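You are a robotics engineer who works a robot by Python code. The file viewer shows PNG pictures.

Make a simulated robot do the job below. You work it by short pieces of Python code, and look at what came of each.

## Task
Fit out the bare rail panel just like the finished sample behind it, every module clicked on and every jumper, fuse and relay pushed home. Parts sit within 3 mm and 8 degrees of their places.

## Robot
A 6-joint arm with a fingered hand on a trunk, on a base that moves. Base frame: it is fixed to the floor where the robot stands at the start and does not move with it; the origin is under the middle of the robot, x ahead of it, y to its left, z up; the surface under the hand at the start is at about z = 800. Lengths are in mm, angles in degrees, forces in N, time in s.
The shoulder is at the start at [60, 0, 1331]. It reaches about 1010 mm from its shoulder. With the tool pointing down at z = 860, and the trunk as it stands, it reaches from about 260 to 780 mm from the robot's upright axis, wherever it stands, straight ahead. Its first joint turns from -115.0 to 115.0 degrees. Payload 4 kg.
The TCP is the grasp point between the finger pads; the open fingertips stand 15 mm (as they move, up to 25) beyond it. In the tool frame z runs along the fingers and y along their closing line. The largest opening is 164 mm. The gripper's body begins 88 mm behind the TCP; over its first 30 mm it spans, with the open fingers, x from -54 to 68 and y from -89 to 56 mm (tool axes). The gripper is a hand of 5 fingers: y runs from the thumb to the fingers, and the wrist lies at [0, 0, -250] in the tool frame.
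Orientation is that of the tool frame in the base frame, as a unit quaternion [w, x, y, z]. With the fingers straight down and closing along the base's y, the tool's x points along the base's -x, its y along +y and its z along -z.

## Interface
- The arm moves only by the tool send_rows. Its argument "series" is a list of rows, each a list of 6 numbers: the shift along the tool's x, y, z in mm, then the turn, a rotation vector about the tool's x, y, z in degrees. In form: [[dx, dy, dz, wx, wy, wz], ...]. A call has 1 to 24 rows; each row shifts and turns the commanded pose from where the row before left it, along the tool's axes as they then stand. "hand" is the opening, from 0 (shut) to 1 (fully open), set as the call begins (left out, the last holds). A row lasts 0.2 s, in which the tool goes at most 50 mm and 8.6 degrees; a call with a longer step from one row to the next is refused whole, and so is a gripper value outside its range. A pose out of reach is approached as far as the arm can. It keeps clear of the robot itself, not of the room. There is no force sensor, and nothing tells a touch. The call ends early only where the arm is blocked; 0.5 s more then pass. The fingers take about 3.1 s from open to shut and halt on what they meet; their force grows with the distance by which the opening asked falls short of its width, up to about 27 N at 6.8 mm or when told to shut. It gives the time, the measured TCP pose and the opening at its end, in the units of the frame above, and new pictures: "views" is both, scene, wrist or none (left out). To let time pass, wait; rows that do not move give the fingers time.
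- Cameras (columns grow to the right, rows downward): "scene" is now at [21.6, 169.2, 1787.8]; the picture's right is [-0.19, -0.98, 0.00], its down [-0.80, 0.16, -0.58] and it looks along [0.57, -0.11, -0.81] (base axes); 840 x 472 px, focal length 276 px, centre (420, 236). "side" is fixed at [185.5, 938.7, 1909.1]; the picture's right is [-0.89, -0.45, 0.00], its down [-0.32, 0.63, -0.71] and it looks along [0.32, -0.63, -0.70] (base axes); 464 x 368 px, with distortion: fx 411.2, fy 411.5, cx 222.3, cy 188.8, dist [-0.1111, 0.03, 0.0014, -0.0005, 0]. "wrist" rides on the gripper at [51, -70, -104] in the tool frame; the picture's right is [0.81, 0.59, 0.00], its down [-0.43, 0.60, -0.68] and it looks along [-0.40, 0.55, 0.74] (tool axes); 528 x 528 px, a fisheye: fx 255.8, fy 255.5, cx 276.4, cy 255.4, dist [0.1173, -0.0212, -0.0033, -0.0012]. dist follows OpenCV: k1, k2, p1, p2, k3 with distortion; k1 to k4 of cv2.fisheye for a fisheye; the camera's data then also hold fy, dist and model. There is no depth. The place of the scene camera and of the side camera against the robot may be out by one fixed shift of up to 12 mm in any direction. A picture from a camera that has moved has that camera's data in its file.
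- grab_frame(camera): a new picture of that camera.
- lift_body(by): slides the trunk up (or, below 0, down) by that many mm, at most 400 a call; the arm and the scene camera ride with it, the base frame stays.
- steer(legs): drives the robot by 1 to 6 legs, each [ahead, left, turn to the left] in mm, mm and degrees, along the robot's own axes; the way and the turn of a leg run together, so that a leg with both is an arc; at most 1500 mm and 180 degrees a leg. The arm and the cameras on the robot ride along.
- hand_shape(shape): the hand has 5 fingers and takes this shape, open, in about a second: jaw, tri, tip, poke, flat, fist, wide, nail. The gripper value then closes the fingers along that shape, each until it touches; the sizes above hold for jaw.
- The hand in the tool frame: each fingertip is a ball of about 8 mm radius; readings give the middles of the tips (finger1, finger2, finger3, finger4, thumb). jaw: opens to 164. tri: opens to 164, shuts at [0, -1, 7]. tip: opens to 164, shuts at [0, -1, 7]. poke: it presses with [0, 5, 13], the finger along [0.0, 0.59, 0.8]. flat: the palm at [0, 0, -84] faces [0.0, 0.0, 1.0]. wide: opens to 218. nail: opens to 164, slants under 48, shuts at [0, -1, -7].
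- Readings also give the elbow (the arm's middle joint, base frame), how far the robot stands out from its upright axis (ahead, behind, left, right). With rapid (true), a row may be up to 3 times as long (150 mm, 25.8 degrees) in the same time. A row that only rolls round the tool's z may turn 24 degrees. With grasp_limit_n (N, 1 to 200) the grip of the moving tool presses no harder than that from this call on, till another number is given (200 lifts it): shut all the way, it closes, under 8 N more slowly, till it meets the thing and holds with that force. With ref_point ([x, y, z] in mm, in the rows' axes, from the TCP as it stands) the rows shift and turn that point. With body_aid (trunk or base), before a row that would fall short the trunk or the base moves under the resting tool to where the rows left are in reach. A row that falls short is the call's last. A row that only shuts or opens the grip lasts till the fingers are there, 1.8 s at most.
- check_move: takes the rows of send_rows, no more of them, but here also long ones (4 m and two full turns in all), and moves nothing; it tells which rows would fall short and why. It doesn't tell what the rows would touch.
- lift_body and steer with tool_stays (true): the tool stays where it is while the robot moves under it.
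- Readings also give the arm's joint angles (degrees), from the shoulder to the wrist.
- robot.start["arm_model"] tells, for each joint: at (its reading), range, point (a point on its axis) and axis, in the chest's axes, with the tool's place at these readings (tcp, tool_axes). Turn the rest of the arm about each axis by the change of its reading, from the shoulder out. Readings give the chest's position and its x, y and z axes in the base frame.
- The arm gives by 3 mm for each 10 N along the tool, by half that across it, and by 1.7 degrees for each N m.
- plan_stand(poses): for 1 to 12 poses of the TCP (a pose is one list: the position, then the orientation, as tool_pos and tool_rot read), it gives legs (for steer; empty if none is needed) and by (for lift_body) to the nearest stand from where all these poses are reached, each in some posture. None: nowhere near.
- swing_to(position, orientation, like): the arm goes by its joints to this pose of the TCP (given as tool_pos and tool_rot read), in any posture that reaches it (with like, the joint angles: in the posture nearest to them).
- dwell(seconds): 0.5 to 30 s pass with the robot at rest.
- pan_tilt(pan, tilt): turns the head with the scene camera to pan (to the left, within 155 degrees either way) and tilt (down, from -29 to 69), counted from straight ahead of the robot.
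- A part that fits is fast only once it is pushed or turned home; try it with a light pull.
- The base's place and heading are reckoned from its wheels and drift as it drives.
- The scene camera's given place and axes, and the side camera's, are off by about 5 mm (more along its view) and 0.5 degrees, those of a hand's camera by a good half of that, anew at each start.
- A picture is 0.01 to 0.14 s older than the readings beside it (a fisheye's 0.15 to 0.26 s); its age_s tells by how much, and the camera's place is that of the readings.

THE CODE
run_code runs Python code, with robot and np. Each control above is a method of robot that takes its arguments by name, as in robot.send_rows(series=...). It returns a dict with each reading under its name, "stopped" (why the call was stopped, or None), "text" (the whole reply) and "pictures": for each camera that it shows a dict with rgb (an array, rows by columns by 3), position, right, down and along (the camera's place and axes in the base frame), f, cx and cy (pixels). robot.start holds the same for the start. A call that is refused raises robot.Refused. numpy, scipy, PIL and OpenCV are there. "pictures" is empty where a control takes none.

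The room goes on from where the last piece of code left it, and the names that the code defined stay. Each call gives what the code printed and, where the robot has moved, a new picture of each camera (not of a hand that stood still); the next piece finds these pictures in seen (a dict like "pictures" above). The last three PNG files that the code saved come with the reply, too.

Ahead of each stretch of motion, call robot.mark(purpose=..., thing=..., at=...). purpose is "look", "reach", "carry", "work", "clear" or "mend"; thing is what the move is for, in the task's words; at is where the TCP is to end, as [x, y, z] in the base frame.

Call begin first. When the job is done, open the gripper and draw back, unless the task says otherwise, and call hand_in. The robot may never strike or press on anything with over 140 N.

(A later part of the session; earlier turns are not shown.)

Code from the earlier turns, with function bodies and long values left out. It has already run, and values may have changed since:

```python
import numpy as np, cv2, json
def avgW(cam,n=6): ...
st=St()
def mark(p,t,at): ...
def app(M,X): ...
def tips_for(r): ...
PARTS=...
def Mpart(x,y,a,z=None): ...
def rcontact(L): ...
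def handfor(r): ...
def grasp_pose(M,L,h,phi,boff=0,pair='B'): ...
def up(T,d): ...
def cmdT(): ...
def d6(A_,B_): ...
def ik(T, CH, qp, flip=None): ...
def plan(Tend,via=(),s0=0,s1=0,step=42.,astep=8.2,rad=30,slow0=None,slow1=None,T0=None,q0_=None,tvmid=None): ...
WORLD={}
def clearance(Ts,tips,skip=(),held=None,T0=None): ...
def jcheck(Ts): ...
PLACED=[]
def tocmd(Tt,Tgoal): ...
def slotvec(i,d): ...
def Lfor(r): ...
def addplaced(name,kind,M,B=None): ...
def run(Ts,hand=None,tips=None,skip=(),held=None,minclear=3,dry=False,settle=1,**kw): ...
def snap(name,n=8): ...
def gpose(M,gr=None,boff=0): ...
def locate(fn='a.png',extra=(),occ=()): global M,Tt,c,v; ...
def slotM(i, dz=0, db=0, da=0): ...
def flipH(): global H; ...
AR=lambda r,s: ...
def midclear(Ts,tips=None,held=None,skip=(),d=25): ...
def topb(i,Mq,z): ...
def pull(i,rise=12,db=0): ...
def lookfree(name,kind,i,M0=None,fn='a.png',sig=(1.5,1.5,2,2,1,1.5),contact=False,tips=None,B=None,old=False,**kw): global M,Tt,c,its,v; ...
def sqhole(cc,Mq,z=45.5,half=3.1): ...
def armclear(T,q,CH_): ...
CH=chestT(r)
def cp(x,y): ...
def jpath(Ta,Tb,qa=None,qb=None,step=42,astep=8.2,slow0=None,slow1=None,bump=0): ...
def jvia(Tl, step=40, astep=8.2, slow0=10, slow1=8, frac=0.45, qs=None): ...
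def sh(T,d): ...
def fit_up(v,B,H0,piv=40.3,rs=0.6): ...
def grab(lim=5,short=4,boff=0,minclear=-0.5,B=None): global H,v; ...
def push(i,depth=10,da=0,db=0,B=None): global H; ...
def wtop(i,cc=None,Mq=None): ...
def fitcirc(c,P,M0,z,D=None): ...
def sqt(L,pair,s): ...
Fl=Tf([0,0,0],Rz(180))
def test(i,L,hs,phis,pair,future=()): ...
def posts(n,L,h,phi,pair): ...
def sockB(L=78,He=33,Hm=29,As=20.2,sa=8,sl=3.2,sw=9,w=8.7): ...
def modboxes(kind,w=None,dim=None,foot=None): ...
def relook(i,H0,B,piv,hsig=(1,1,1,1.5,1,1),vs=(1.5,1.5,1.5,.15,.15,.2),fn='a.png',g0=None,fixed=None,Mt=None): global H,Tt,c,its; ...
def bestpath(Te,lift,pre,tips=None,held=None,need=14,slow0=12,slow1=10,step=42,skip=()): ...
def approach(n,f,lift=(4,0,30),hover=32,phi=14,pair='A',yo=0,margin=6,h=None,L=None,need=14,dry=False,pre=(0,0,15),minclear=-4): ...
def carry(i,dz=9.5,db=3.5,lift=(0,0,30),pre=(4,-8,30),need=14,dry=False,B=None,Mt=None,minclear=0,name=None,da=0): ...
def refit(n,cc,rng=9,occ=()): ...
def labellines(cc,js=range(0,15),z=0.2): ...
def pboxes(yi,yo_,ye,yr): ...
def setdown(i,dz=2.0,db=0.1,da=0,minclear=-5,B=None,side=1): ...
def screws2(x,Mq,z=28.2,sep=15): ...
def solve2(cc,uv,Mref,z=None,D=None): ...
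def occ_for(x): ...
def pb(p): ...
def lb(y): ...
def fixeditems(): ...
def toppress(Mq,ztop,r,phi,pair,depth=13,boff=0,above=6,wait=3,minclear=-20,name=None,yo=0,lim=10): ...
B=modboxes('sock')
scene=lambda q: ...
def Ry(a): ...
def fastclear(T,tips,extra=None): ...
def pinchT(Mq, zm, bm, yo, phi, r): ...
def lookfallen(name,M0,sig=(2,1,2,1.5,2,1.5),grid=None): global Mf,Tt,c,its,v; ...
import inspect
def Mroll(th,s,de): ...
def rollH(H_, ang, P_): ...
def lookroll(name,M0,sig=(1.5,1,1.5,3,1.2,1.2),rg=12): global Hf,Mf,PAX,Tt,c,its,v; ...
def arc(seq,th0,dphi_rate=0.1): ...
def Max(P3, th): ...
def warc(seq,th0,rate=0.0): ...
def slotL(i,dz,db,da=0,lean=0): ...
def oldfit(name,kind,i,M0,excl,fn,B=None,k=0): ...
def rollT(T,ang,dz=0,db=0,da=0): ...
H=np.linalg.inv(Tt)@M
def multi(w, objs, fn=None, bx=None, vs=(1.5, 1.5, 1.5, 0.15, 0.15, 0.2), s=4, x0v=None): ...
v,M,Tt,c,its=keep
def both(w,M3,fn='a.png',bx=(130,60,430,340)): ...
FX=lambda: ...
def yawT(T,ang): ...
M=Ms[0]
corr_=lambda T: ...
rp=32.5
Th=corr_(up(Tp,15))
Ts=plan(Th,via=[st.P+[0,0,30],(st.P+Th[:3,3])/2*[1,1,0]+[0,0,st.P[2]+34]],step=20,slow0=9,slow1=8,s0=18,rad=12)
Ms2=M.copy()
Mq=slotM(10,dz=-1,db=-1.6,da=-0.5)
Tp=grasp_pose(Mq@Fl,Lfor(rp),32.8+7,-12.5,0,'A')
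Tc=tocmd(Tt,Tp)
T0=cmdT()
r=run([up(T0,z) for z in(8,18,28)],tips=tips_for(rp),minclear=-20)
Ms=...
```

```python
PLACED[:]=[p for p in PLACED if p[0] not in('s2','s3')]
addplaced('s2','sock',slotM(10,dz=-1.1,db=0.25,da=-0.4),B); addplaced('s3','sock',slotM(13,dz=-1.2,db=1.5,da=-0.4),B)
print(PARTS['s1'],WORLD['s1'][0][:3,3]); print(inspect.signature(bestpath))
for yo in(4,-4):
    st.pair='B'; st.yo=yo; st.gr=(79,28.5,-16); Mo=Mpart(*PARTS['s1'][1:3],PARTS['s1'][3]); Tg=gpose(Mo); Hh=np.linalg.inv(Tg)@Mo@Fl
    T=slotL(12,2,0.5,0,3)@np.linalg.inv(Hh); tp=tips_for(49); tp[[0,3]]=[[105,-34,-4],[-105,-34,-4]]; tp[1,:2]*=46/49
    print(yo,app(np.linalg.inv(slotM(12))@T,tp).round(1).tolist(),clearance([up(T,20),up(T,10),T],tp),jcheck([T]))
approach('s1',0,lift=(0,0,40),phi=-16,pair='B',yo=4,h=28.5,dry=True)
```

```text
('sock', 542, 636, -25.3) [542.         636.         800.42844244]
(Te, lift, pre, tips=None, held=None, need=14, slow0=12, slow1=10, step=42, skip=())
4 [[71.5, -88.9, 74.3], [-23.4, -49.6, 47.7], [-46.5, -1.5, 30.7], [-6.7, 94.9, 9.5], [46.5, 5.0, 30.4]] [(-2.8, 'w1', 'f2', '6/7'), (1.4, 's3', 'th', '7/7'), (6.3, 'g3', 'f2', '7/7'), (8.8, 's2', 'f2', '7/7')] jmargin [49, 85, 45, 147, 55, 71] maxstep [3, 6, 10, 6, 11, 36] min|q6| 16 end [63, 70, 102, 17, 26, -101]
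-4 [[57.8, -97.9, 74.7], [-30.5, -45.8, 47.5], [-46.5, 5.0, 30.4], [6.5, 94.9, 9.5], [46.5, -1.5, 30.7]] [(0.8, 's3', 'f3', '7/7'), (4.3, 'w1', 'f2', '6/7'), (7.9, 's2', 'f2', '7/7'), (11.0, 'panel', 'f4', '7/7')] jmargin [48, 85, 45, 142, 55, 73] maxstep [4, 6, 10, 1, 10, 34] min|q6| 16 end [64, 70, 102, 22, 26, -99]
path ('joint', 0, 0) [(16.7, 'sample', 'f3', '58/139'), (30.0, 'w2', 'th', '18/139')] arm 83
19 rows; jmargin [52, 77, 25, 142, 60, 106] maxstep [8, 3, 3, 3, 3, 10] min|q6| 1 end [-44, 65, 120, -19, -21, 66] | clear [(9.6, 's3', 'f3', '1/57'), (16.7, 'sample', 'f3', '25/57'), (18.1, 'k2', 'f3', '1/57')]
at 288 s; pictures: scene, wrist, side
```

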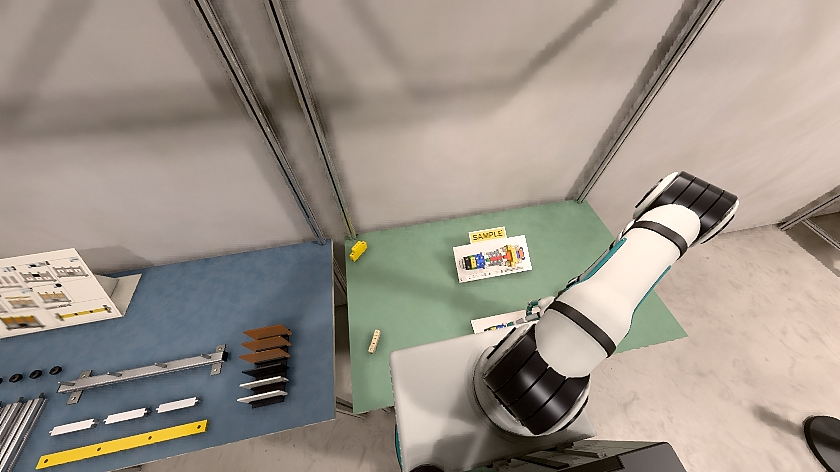

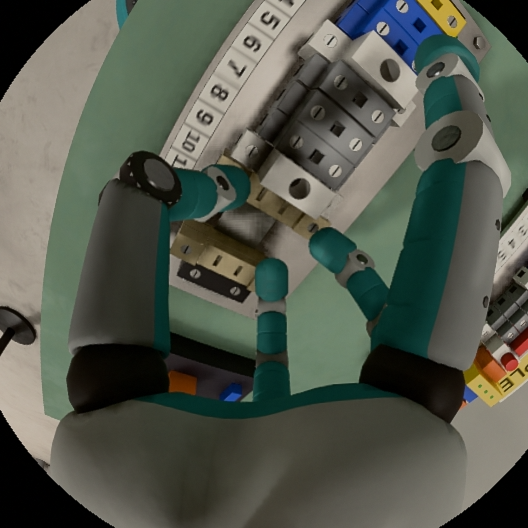

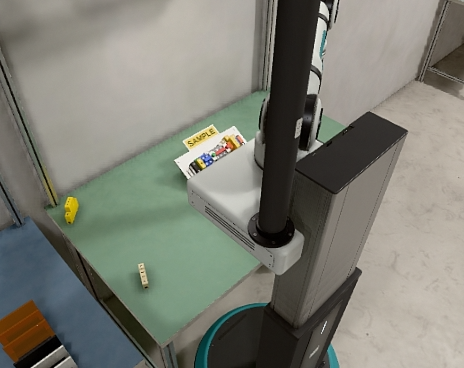

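```python
approach('s1',0,lift=(0,0,45),phi=-16,pair='B',yo=-2.5,h=28.5,need=25)
locate()
```

```text
path ('joint', 15, 15) [(28.7, 'sample', 'f3', '58/136'), (45.0, 's1', 'th', '136/136')] arm 78
20 rows; jmargin [52, 74, 23, 142, 60, 104] maxstep [7, 5, 3, 3, 3, 10] min|q6| 1 end [-45, 65, 121, -13, -21, 67] | clear [(9.5, 's3', 'f3', '1/60'), (17.9, 'k2', 'f3', '1/60'), (22.4, 's1', 'f3', '60/60')]
t 293.5 cmd [548.1 647.5 871.4] err [-0.7  0.5  0.9] rot [-0.16 -0.02  0.18] grip 95.9 chest z 1399.9
vs cmd: reading [ 0.63 -0.73 -0.8   0.01 -0.13 -0.2 ] cam [ 0.77 -2.69 -0.92 -0.12 -0.23 -0.31]
fit n=131 median 0.14 px, inliers 0.98
vs expected [ 0.22 -0.05 -0.89  0.    0.   -0.53] z -0.89
at 294 s; pictures: scene, wrist, side, a.png
```

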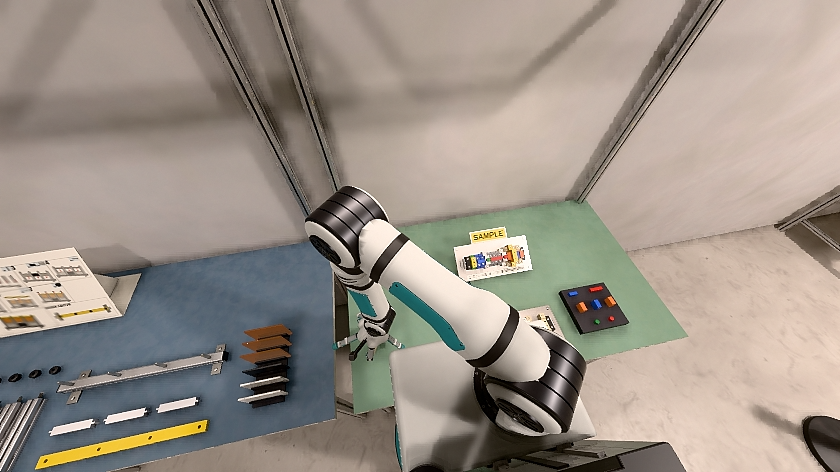

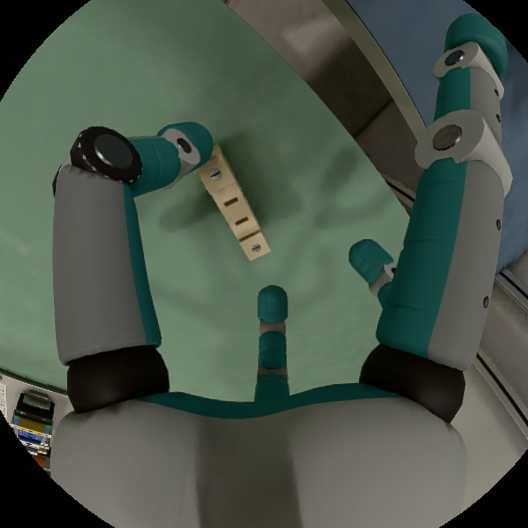

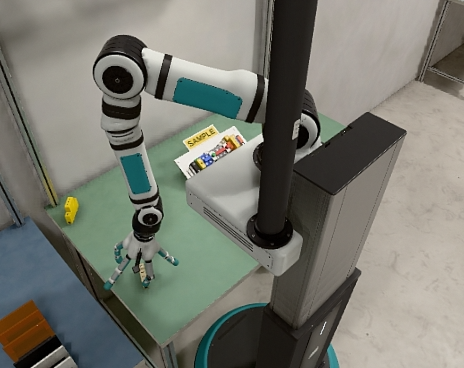

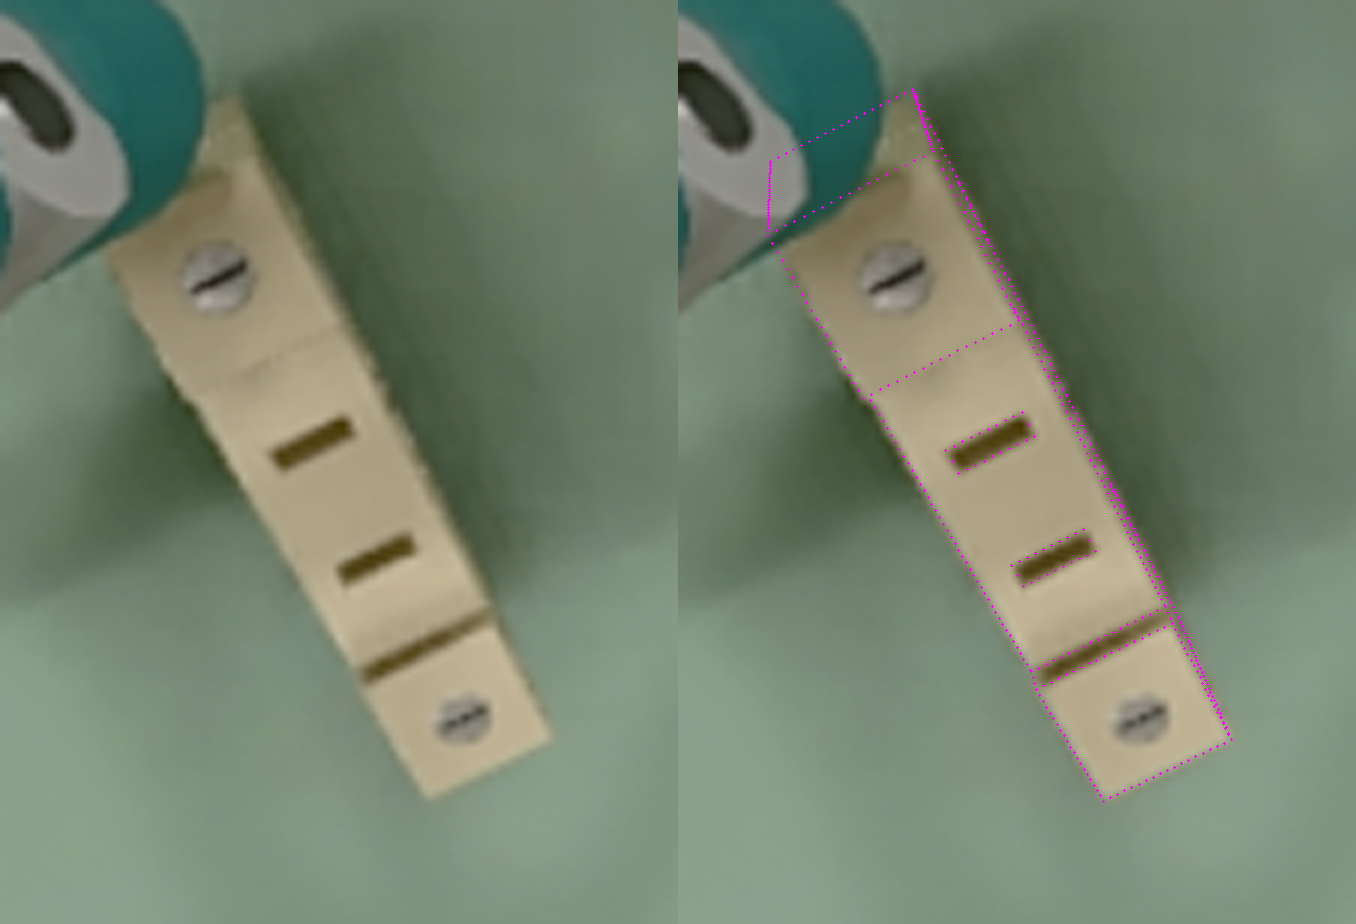

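```python
SC_TRAY=avgW('scene',24); SC_TRAY['r']=st.r
grab(lim=4); flipH()
print('tips in module',np.round(app(np.linalg.inv(H),np.array(st.r['fingertips'])),1).tolist())
carry(12,Mt=slotL(12,0,0,0,2),dz=11,db=-3,lift=(0,0,40),pre=(0,6,42),need=22,dry=True)
```

```text
to grasp [-9.  -1.5 31.7 -0.1  0.1  0.7]
3 rows; jmargin [68, 85, 28, 151, 58, 105] maxstep [0, 3, 3, 0, 1, 1] min|q6| 21 end [-44, 70, 117, -13, -23, 67] | clear [(4.4, 's1', 'th', '7/9'), (7.6, 'table', 'f4', '9/9'), (219.0, 'platform', 'palm', '1/9')]
t 294.4 cmd [549.3 647.  838.4] err [-0.6  2.7  0.1] rot [ 0.02 -0.19  0.56] grip 95.9 chest z 1399.9
grip 77.7 [[100.5, -32.0, -1.2], [26.3, 34.7, 5.7], [-27.8, 39.6, 6.8], [-100.9, -32.9, -1.0], [-0.3, -46.1, 6.4]]
fit n=214 median 0.16 px, inliers 0.97
  dh [ 3.33  0.35 -0.39  0.84 -0.25 -0.14]
tips in module [[-60.7, 97.7, 63.4], [23.6, 47.8, 43.4], [42.9, -1.0, 29.2], [-7.2, -89.8, 12.8], [-47.0, 2.3, 29.8]]
tips in module [[60.7, -97.7, 63.4], [-23.6, -47.8, 43.4], [-42.9, 1.0, 29.2], [7.2, 89.8, 12.8], [47.0, -2.3, 29.8]]
path ('cart', 15, 30, (90, 5)) [(22.5, 'w1', 'held', '142/142'), (24.5, 'w2', 'held', '118/142')] arm 72
22 rows; jmargin [49, 73, 15, 5, 57, 89] maxstep [8, 5, 5, 14, 3, 7] min|q6| 15 end [63, 68, 106, -159, -23, 81] | clear [(-1.2, 'w1', 'f2', '66/66'), (2.8, 'table', 'held', '1/66'), (4.0, 's3', 'held', '66/66')]
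at 296 s; pictures: scene, wrist, side, b.png
```

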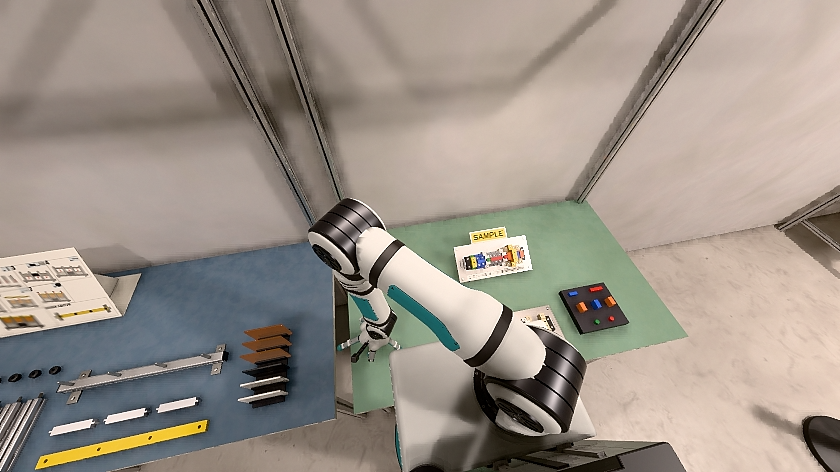

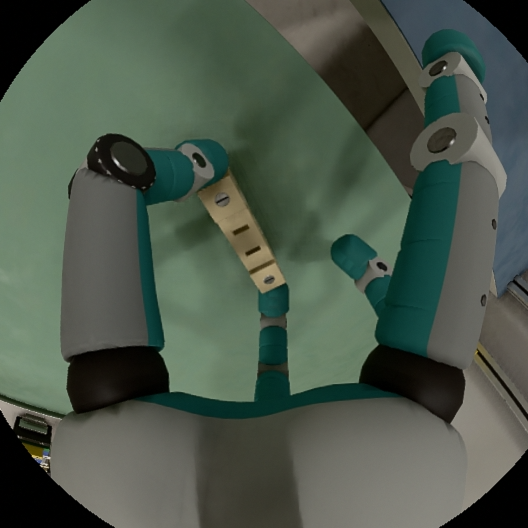

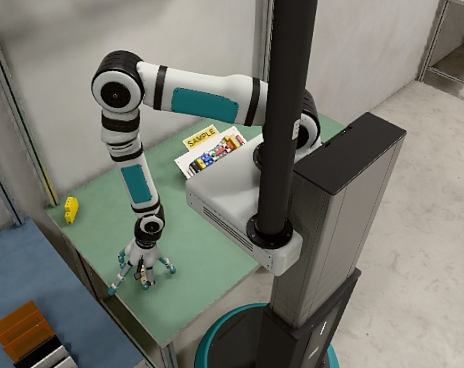

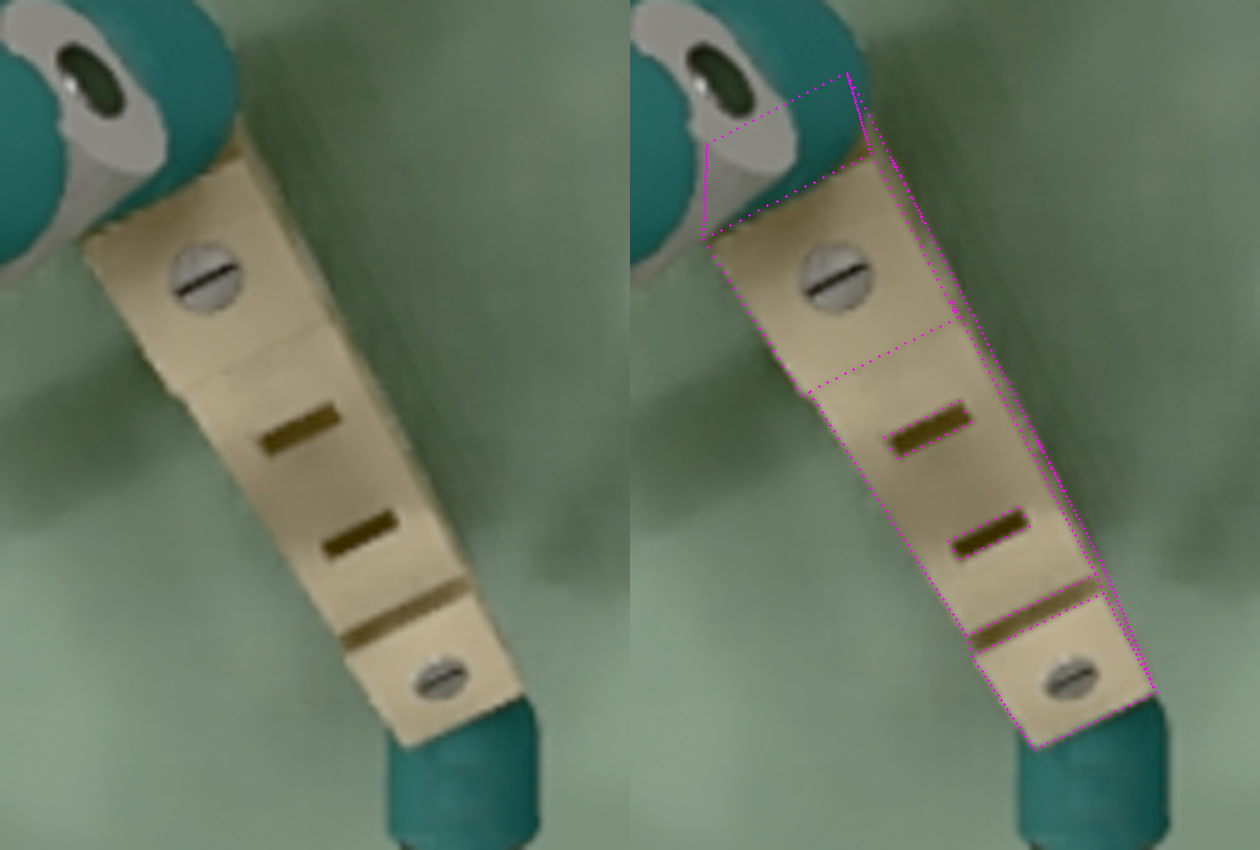

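```python
WORLD.pop('s1',None); Hi=np.linalg.inv(H)
def jbest(Te,lift,pre,tips=None,held=None,need=20,flip=None,qend=None,skip=(),slow0=10,slow1=7,step=38,mids=(0,20,40,60,90),show=True):
    T0=cmdT(); out=[]
    for e in mids:
        Ta=sh(T0,np.array(lift)+[0,0,e*0.6]); Tb=sh(Te,np.array(pre)+[0,0,e*0.6]); ref=qend if qend is not None else np.array(st.r['joint angles'])
        Ts=jvia([T0,Ta,Tb,Te],step=step,slow0=slow0,slow1=slow1,qs=[None,ik(Tb,CH,ref),ik(Te,CH,ref)])
        cl=midclear(Ts,tips,held,skip,d=40); out.append((Ts,cl[0][0]))
        if show: print(e,len(Ts),cl[:2])
        if cl[0][0]>=need: break
    return out[-1]
QP=np.array([63,70,0,102,22,26,-99.])
Te=sh(slotL(12,14,-3,-2,2)@Hi,[2.8,0.3,-0.5])
Ts,cl=jbest(Te,(0,0,45),(0,4,45),held=(H,B),need=22,qend=QP)
run(Ts,held=(H,B),dry=True)
print([np.round(T[:3,3]).tolist() for T in Ts])
```

```text
0 22 [(0.7, 'w1', 'held', '144/145'), (12.7, 'g3', 'held', '138/145')]
20 23 [(12.0, 'w1', 'held', '147/148'), (18.8, 'sample', 'f3', '90/148')]
40 23 [(23.8, 'w1', 'held', '144/145'), (26.4, 'sample', 'held', '84/145')]
23 rows; jmargin [49, 75, 23, 143, 56, 73] maxstep [7, 5, 4, 2, 3, 11] min|q6| 0 end [63, 68, 106, 21, 23, -99] | clear [(2.9, 'table', 'held', '1/69'), (4.1, 'w1', 'f2', '69/69'), (4.9, 's3', 'held', '68/69')]
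[[550.0, 648.0, 853.0], [553.0, 645.0, 882.0], [573.0, 621.0, 901.0], [596.0, 591.0, 905.0], [615.0, 559.0, 905.0], [632.0, 525.0, 904.0], [645.0, 489.0, 904.0], [654.0, 452.0, 904.0], [659.0, 415.0, 904.0], [661.0, 377.0, 905.0], [659.0, 339.0, 906.0], [653.0, 301.0, 907.0], [644.0, 265.0, 908.0], [630.0, 229.0, 910.0], [614.0, 195.0, 912.0], [594.0, 163.0, 915.0], [571.0, 133.0, 918.0], [545.0, 105.0, 922.0], [517.0, 80.0, 926.0], [488.0, 57.0, 922.0], [475.0, 45.0, 894.0], [475.0, 45.0, 874.0], [474.0, 45.0, 864.0]]
at 296 s; pictures: scene, wrist, side
```

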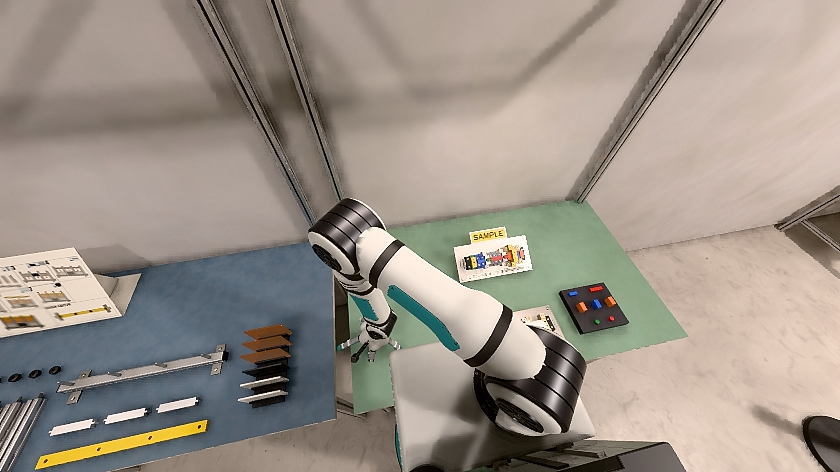

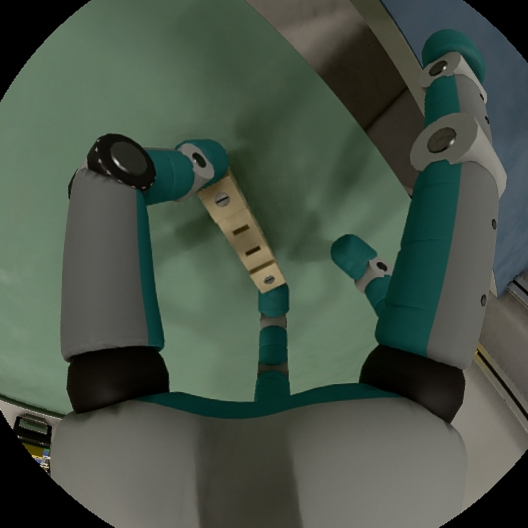

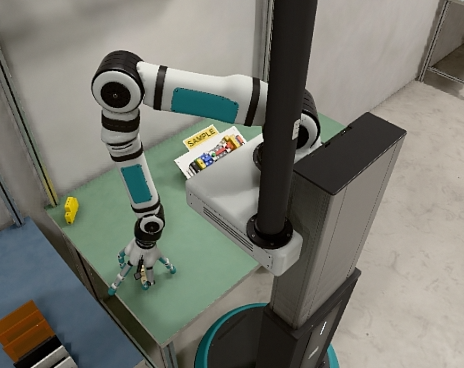

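```python
mark('carry','relay socket',(slotM(12,dz=2)@Hi)[:3,3])
r=run(Ts,held=(H,B),minclear=0,hand=handfor(rcontact(79)-4),grasp_limit_n=2.5); print(r['fingertips'])
v=snap('s1 over'); relook(12,H,B,29,hsig=(1.5,1.5,1,3,1,1.5))
```

```text
23 rows; jmargin [49, 75, 23, 143, 56, 73] maxstep [7, 5, 4, 2, 3, 11] min|q6| 0 end [63, 68, 106, 21, 23, -99] | clear [(2.9, 'table', 'held', '1/69'), (4.1, 'w1', 'f2', '69/69'), (4.9, 's3', 'held', '68/69')]
t 302.2 cmd [474.3  44.7 863.8] err [-0.4 -0.6  0.1] rot [ 0.12 -0.23  0.05] grip 76.6 chest z 1399.9
[[105.5, -34.2, -4.9], [26.7, 37.0, 6.2], [-28.1, 38.7, 6.6], [-104.7, -34.0, -3.3], [0.2, -47.1, 6.8]]
fit n=2024 median 0.28 px, inliers 0.87
  dv [-0.4  -2.54 -0.15 -0.27 -0.03  0.04] dh [ 0.9  -0.05 -0.32 -1.06  0.17 -0.36]
vs place [-2.08 -2.79 13.18 -3.21  0.63 -0.46]  tool true-cmd [-2.23 -1.2  -0.01]
tips in part [[63.8, -101.1, 66.7], [-26.4, -49.2, 42.5], [-43.1, 1.3, 29.4], [5.8, 94.5, 16.1], [47.2, -2.3, 29.9]]
at 302 s; pictures: scene, wrist, side, a.png
```

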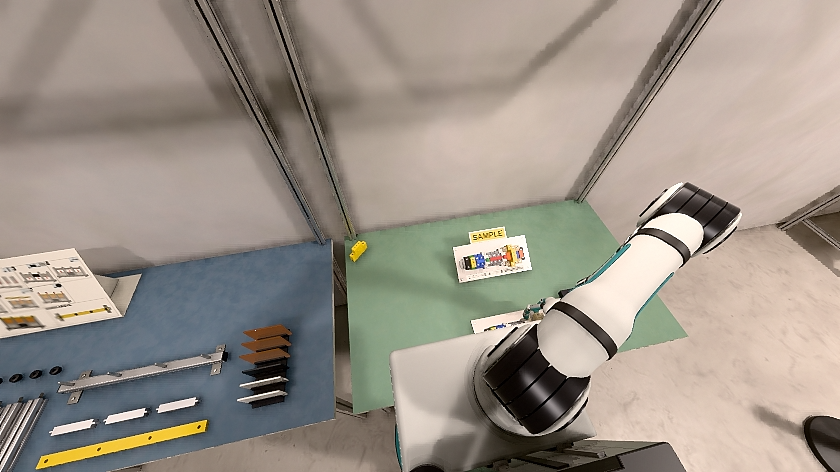

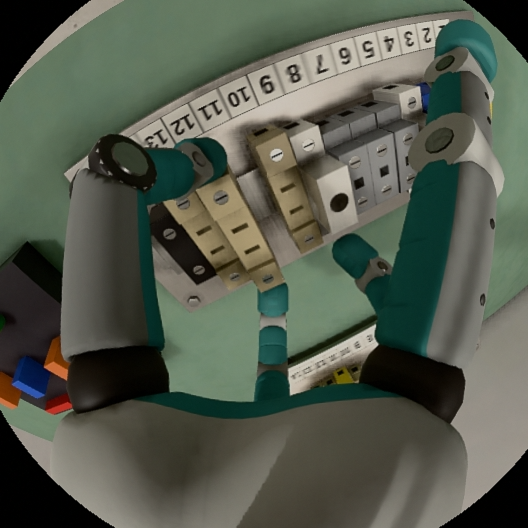

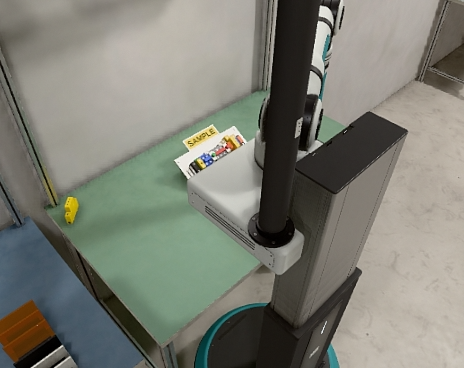

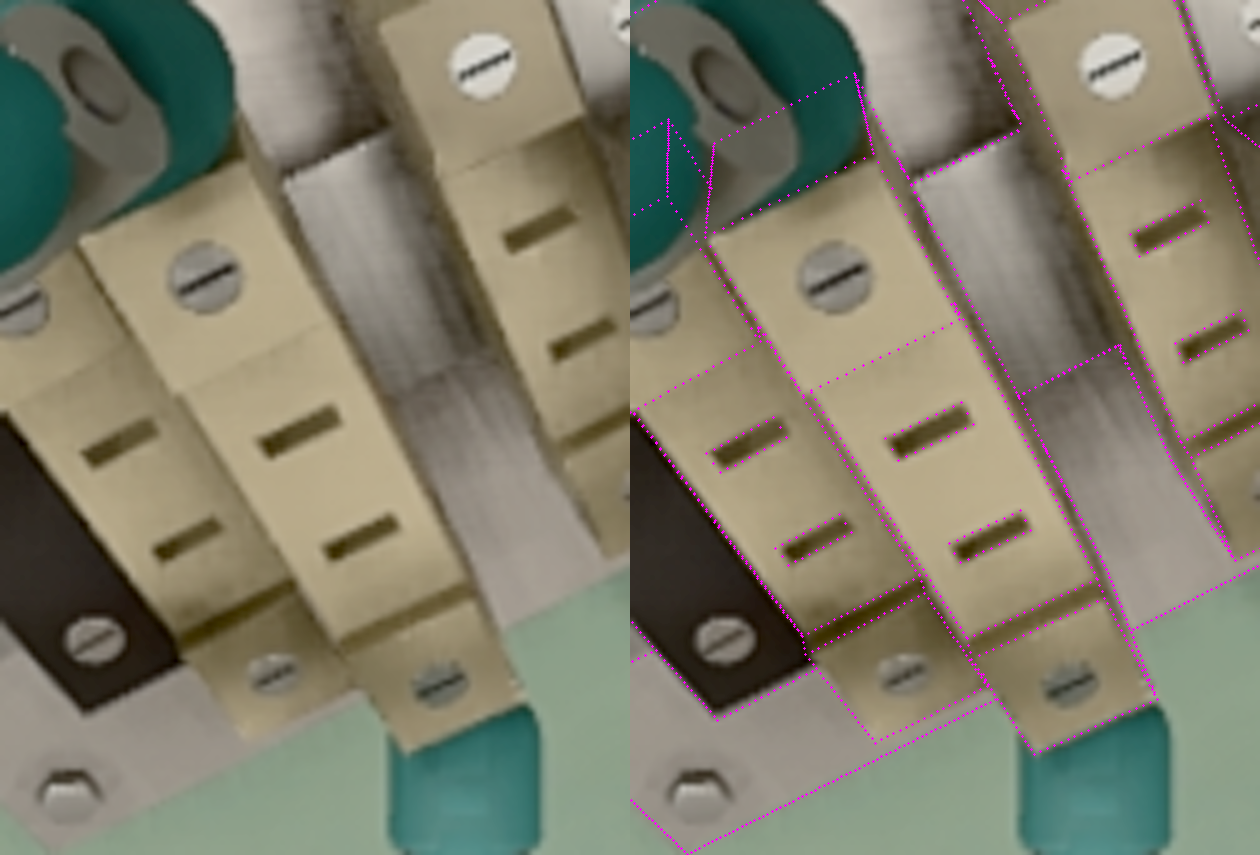

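```python
Hi=np.linalg.inv(H)
seq=[(10.5,-0.6,-1.2,3.0),(7.5,0.4,-0.4,2.9),(5.5,0.6,-0.3,2.8),(3.2,0.6,-0.3,2.8),(1.0,0.6,-0.3,2.8)]
Tg=[slotL(12,*s_)@Hi for s_ in seq]; print(clearance(Tg,v['tips']))
run([tocmd(Tt,T) for T in Tg],minclear=-5)
lookfree('s1 set','sock',12,slotL(12,2.2,0.6,-0.3,2.8),sig=(1.5,1.5,2.5,3,2,1.5),B=B,grids=[AR(2,.5),AR(2,.5),AR(3,.5),AR(2,2),AR(2,1),[0]])
```

```text
[(-0.2, 's3', 'f3', '13/13'), (0.3, 'w1', 'f2', '7/13'), (6.3, 's2', 'f2', '13/13'), (9.8, 'g3', 'f2', '13/13')]
5 rows; jmargin [50, 85, 42, 145, 58, 75] maxstep [0, 1, 1, 3, 0, 3] min|q6| 23 end [62, 70, 104, 19, 23, -97] | clear [(2.0, 's3', 'f3', '15/15'), (2.4, 'w1', 'f2', '15/15'), (6.3, 's2', 'f2', '15/15')]
t 303.9 cmd [472.7  41.5 851.6] err [-0.3  0.3  1.2] rot [ 0.18 -0.34 -0.02] grip 77.5 chest z 1399.9
fit n=1524 median 0.29 px, inliers 0.85
module vs slot [-0.71  0.5   4.11 -2.02  0.36  0.  ] true-cmd [-2.17 -1.1   1.24] dv [-0.83 -2.18 -0.73 -0.27 -0.05  0.06]
tips in slot [[63.3, -97.5, 73.4], [-25.1, -46.1, 46.9], [-43.3, 3.3, 31.7], [5.3, 95.5, 14.3], [46.8, -0.1, 33.1]]
at 304 s; pictures: scene, wrist, side, a.png
```

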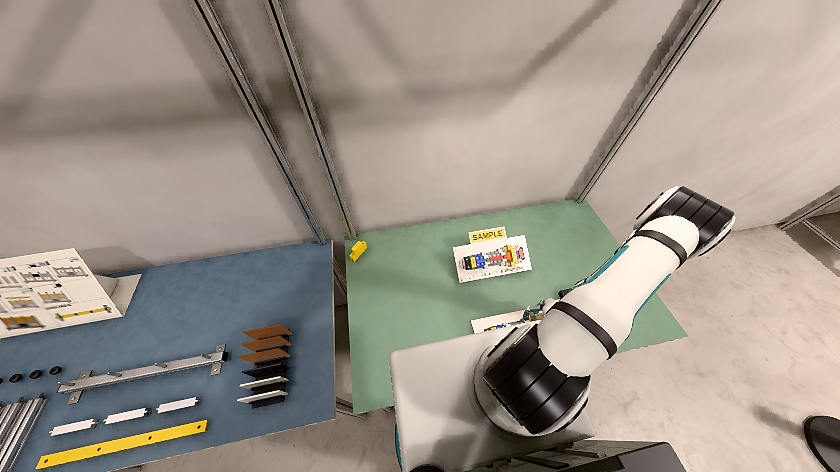

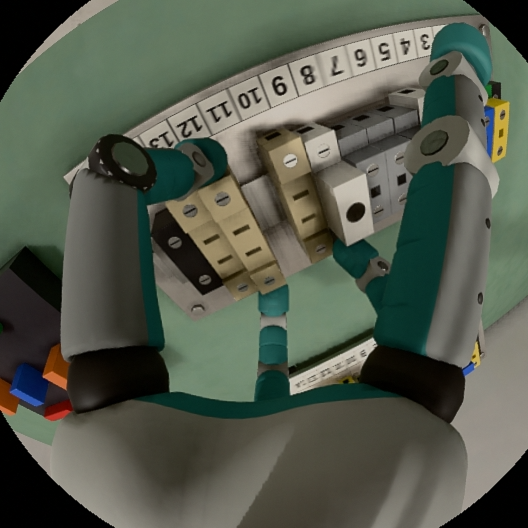

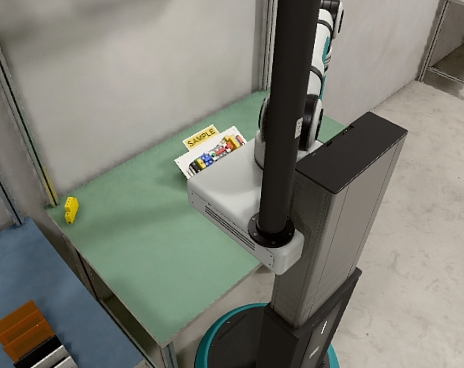

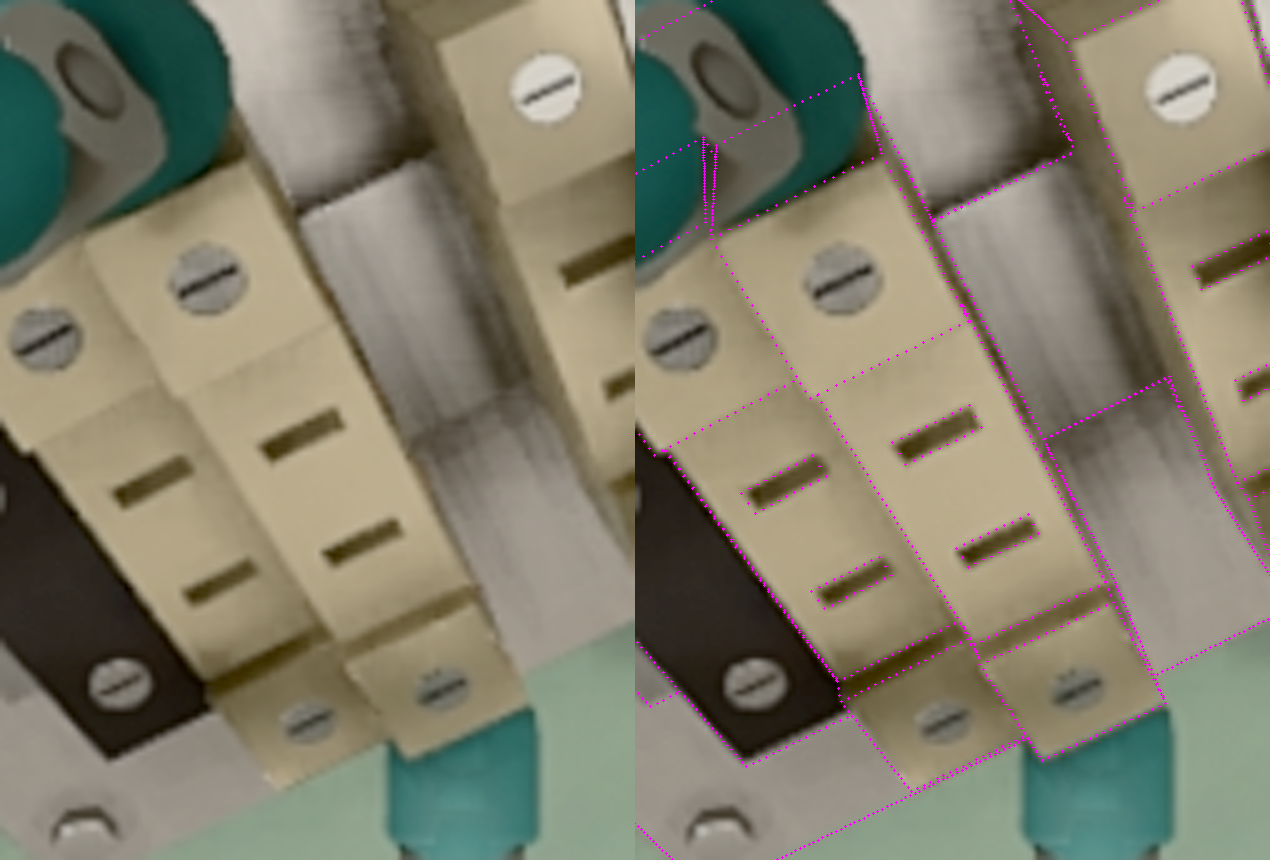

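```python
T0=cmdT()
run([sh(T0,slotvec(12,[1.0,0.5,-0.3])),sh(T0,slotvec(12,[1.0,0.7,-1.6]))],minclear=-5)
lookfree('s1 set2','sock',12,slotL(12,3,0.6,-0.3,2.5),sig=(1.5,1.5,2.5,3,2,1.5),B=B,grids=[AR(2,.5),AR(2,.5),AR(3,.5),AR(2,2),AR(2,1),[0]])
```

```text
2 rows; jmargin [49, 85, 43, 145, 58, 75] maxstep [0, 1, 1, 1, 0, 1] min|q6| 23 end [63, 70, 104, 19, 23, -97] | clear [(0.6, 'w1', 'f2', '5/6'), (0.8, 's3', 'f3', '6/6'), (4.0, 's2', 'f2', '6/6')]
t 305.0 cmd [471.7  40.8 850. ] err [0.9 1.3 1.4] rot [ 0.18 -0.34 -0.02] grip 77.4 chest z 1399.9
fit n=1523 median 0.29 px, inliers 0.85
module vs slot [-1.51  1.2   3.2  -0.88  0.7   0.13] true-cmd [-2.15 -0.92  1.79] dv [-0.59 -2.71 -1.04 -0.29  0.    0.  ]
tips in slot [[65.6, -97.0, 73.3], [-25.3, -45.8, 45.3], [-44.2, 3.2, 30.9], [6.0, 96.2, 14.6], [47.4, 0.4, 30.9]]
at 305 s; pictures: scene, wrist, side, a.png
```

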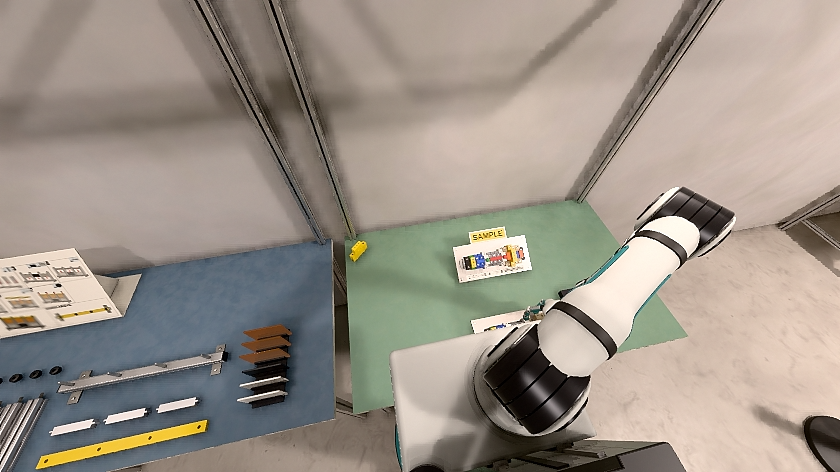

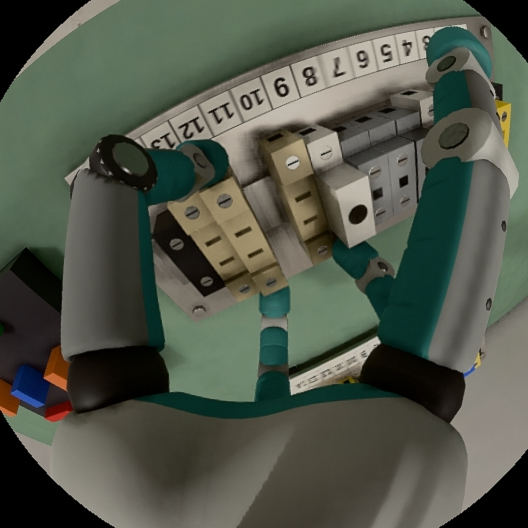

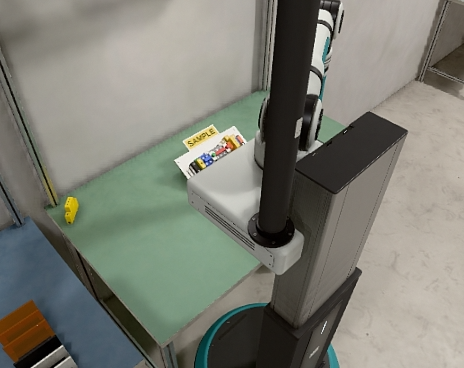

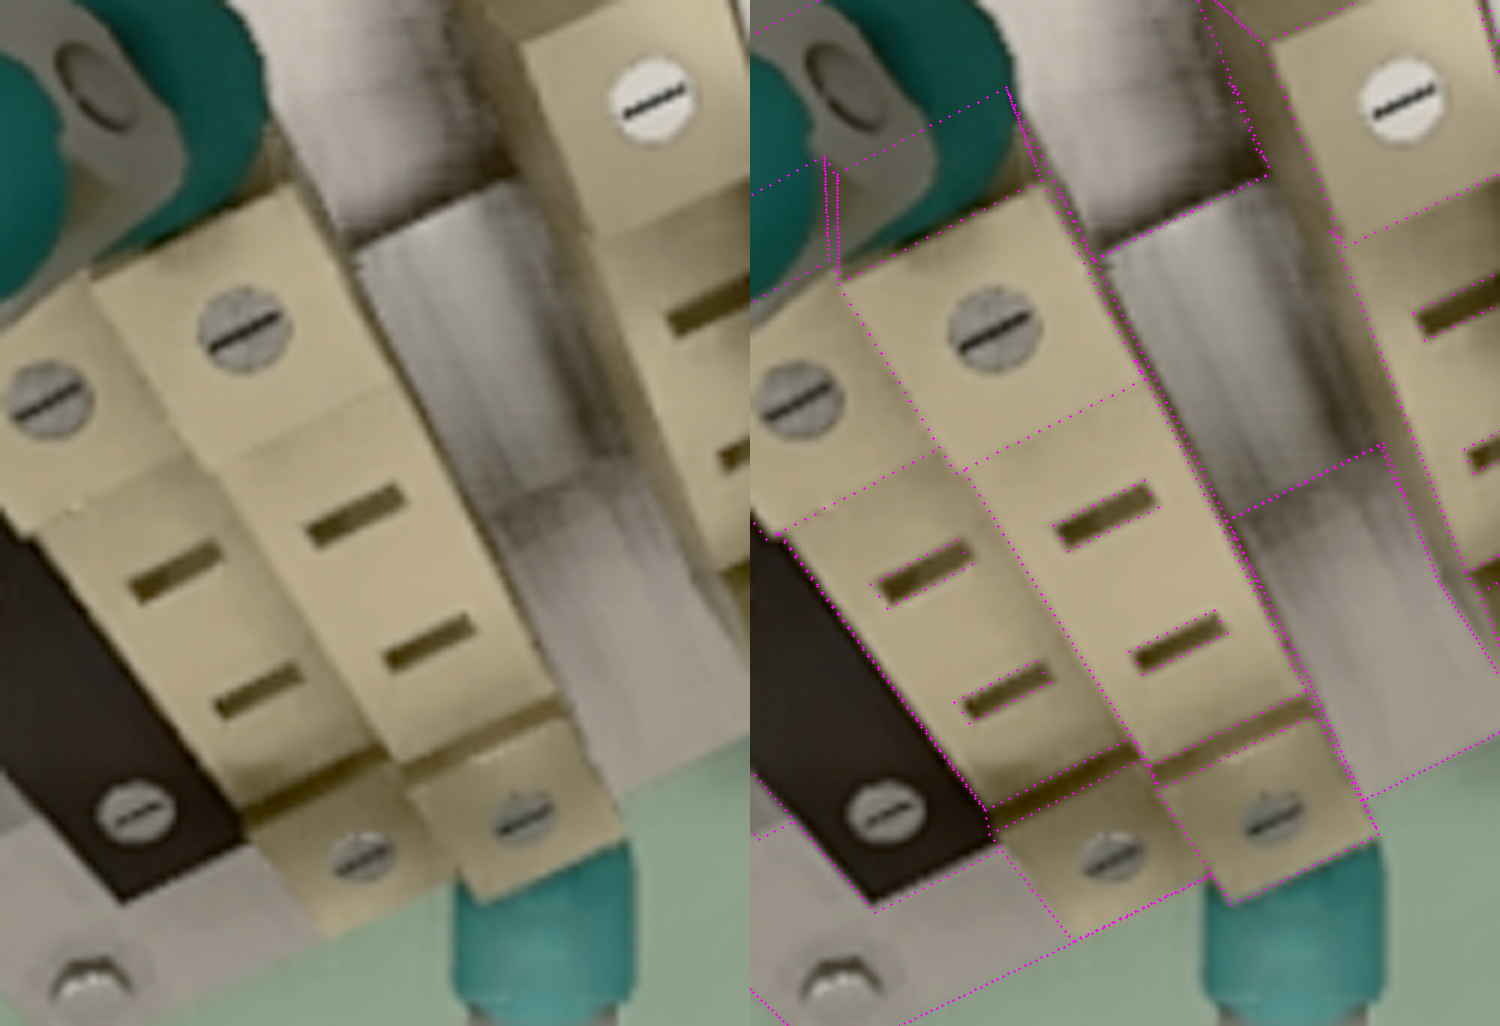

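```python
T0=cmdT()
run([sh(T0,slotvec(12,[1.3,0.2,0.0])),sh(T0,slotvec(12,[1.3,0.3,-0.6]))],minclear=-5)
lookfree('s1 set3','sock',12,slotL(12,3,0.8,-0.3,2),sig=(1.5,1.5,2.5,3,2,1.5),B=B,grids=[AR(2,.5),AR(2,.5),AR(3,.5),AR(2,2),AR(2,1),[0]])
print('top',topb(12,M,29).round(2))
```

```text
2 rows; jmargin [49, 85, 43, 145, 58, 75] maxstep [0, 1, 1, 1, 0, 1] min|q6| 23 end [63, 70, 104, 19, 23, -97] | clear [(-0.3, 'w1', 'f2', '5/6'), (0.3, 's3', 'f3', '6/6'), (3.1, 's2', 'f2', '6/6')]
t 306.1 cmd [470.4  40.5 849.4] err [0.4 0.7 0.5] rot [ 0.18 -0.34 -0.02] grip 77.2 chest z 1399.9
fit n=1568 median 0.29 px, inliers 0.86
module vs slot [-1.31  2.06  3.47  0.9   0.67  0.37] true-cmd [-1.85 -1.17  1.46] dv [-0.59 -2.38 -1.35 -0.36 -0.   -0.02]
tips in slot [[65.7, -96.6, 71.0], [-25.3, -45.4, 45.6], [-44.0, 3.3, 29.5], [7.1, 97.6, 11.9], [46.5, 0.6, 30.1]]
top [-0.97  1.61 32.46]
at 306 s; pictures: scene, wrist, side, a.png
```

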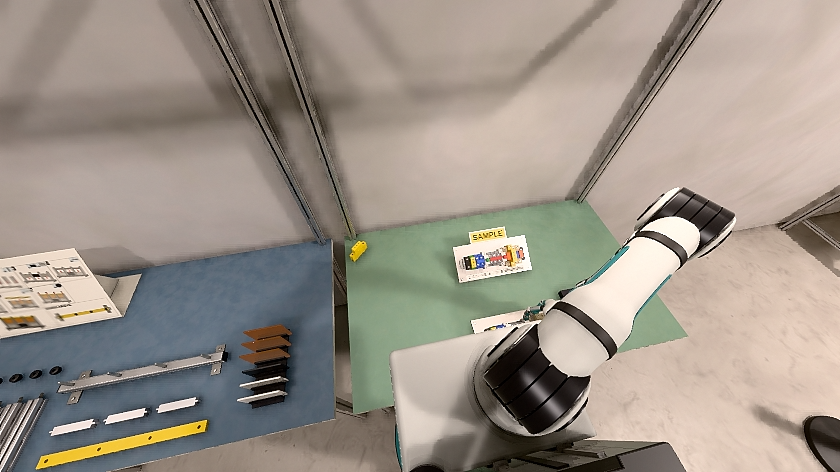

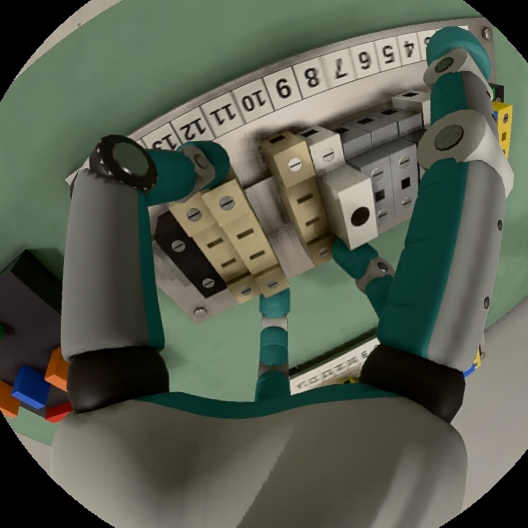

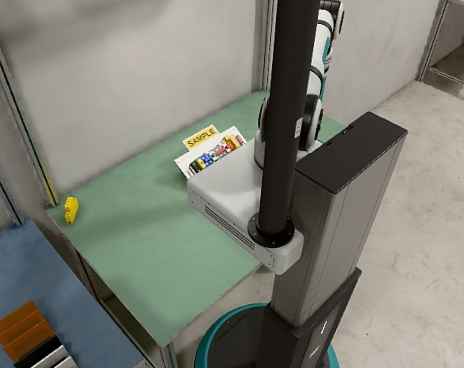

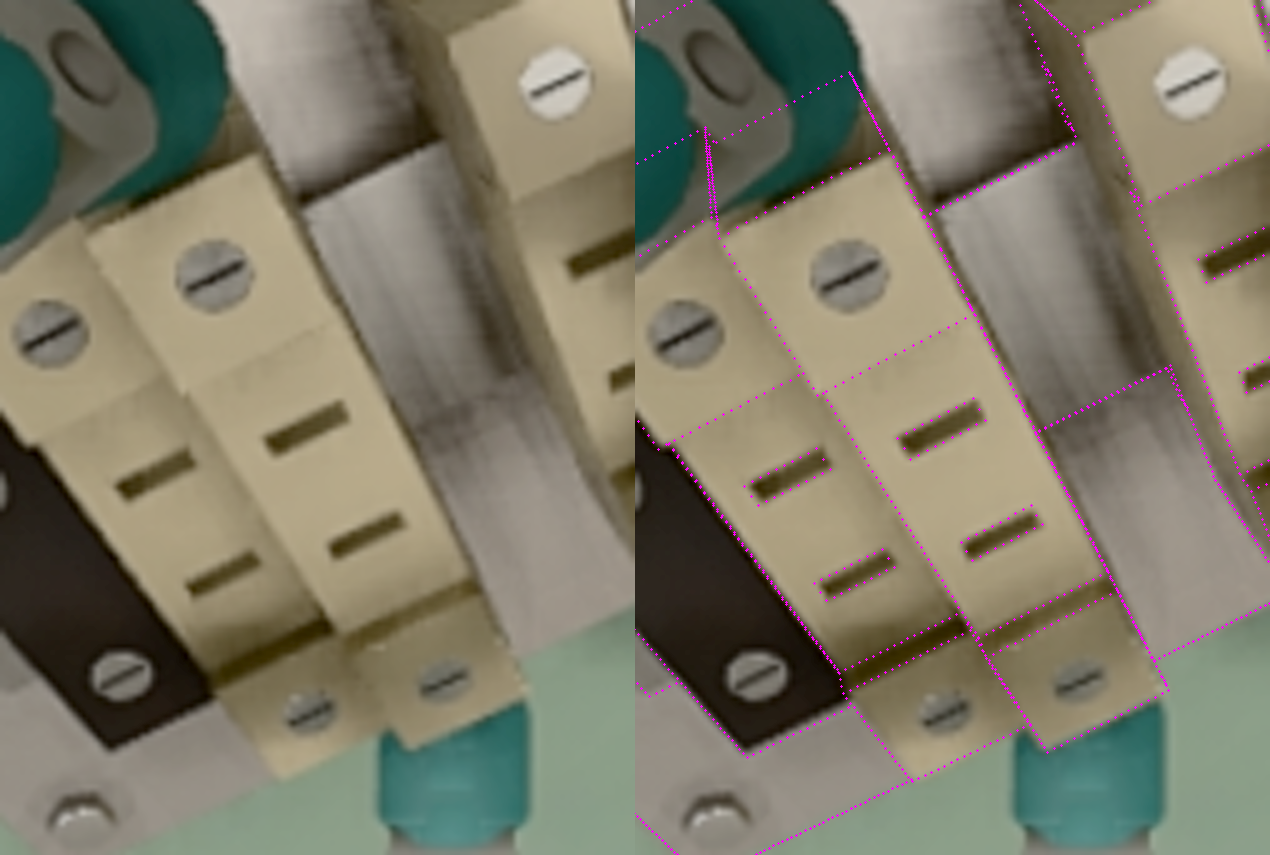

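```python
H=np.linalg.inv(Tt)@M; Pw=app(M,[0,0,27.]); ax=slotM(12)[:3,0]
Tg=[rollT(Tt,0.6,2.2,-0.3,0),rollT(Tt,2.0,4.2,-1.2,0)]
r=run([tocmd(Tt,T) for T in Tg],minclear=-5); print(r['fingertips'])
lookfree('s1 freed','sock',12,slotL(12,6.5,0.5,-0.3,2),sig=(1.5,1.5,2.5,3,2,1.5),B=B,grids=[AR(2,.5),AR(2,.5),AR(3,.5),AR(2,2),AR(2,1),[0]])
print('top',topb(12,M,29).round(2))
```

```text
2 rows; jmargin [49, 85, 44, 145, 55, 75] maxstep [0, 0, 1, 1, 2, 1] min|q6| 23 end [63, 70, 103, 19, 26, -97] | clear [(0.4, 'w1', 'f2', '1/6'), (0.7, 's3', 'f3', '1/6'), (5.3, 's2', 'f2', '1/6')]
t 307.2 cmd [470.5  41.4 854. ] err [0.5 0.9 0. ] rot [ 0.15 -0.09  0.27] grip 77.3 chest z 1399.9
[[108.0, -34.8, -5.8], [25.6, 36.4, 5.7], [-28.5, 39.8, 7.1], [-105.1, -33.6, -3.7], [-0.2, -47.3, 7.3]]
fit n=1567 median 0.27 px, inliers 0.85
module vs slot [-0.56  0.42  3.83 -1.53  1.44 -0.61] true-cmd [-1.68 -1.06  0.31] dv [-0.73 -2.3  -0.35 -0.29  0.04 -0.1 ]
tips in slot [[67.0, -97.4, 80.0], [-24.4, -45.1, 49.9], [-42.8, 2.6, 32.0], [6.2, 95.1, 11.7], [48.7, -0.1, 32.8]]
top [ 0.17  1.19 32.81]
at 307 s; pictures: scene, wrist, side, a.png
```

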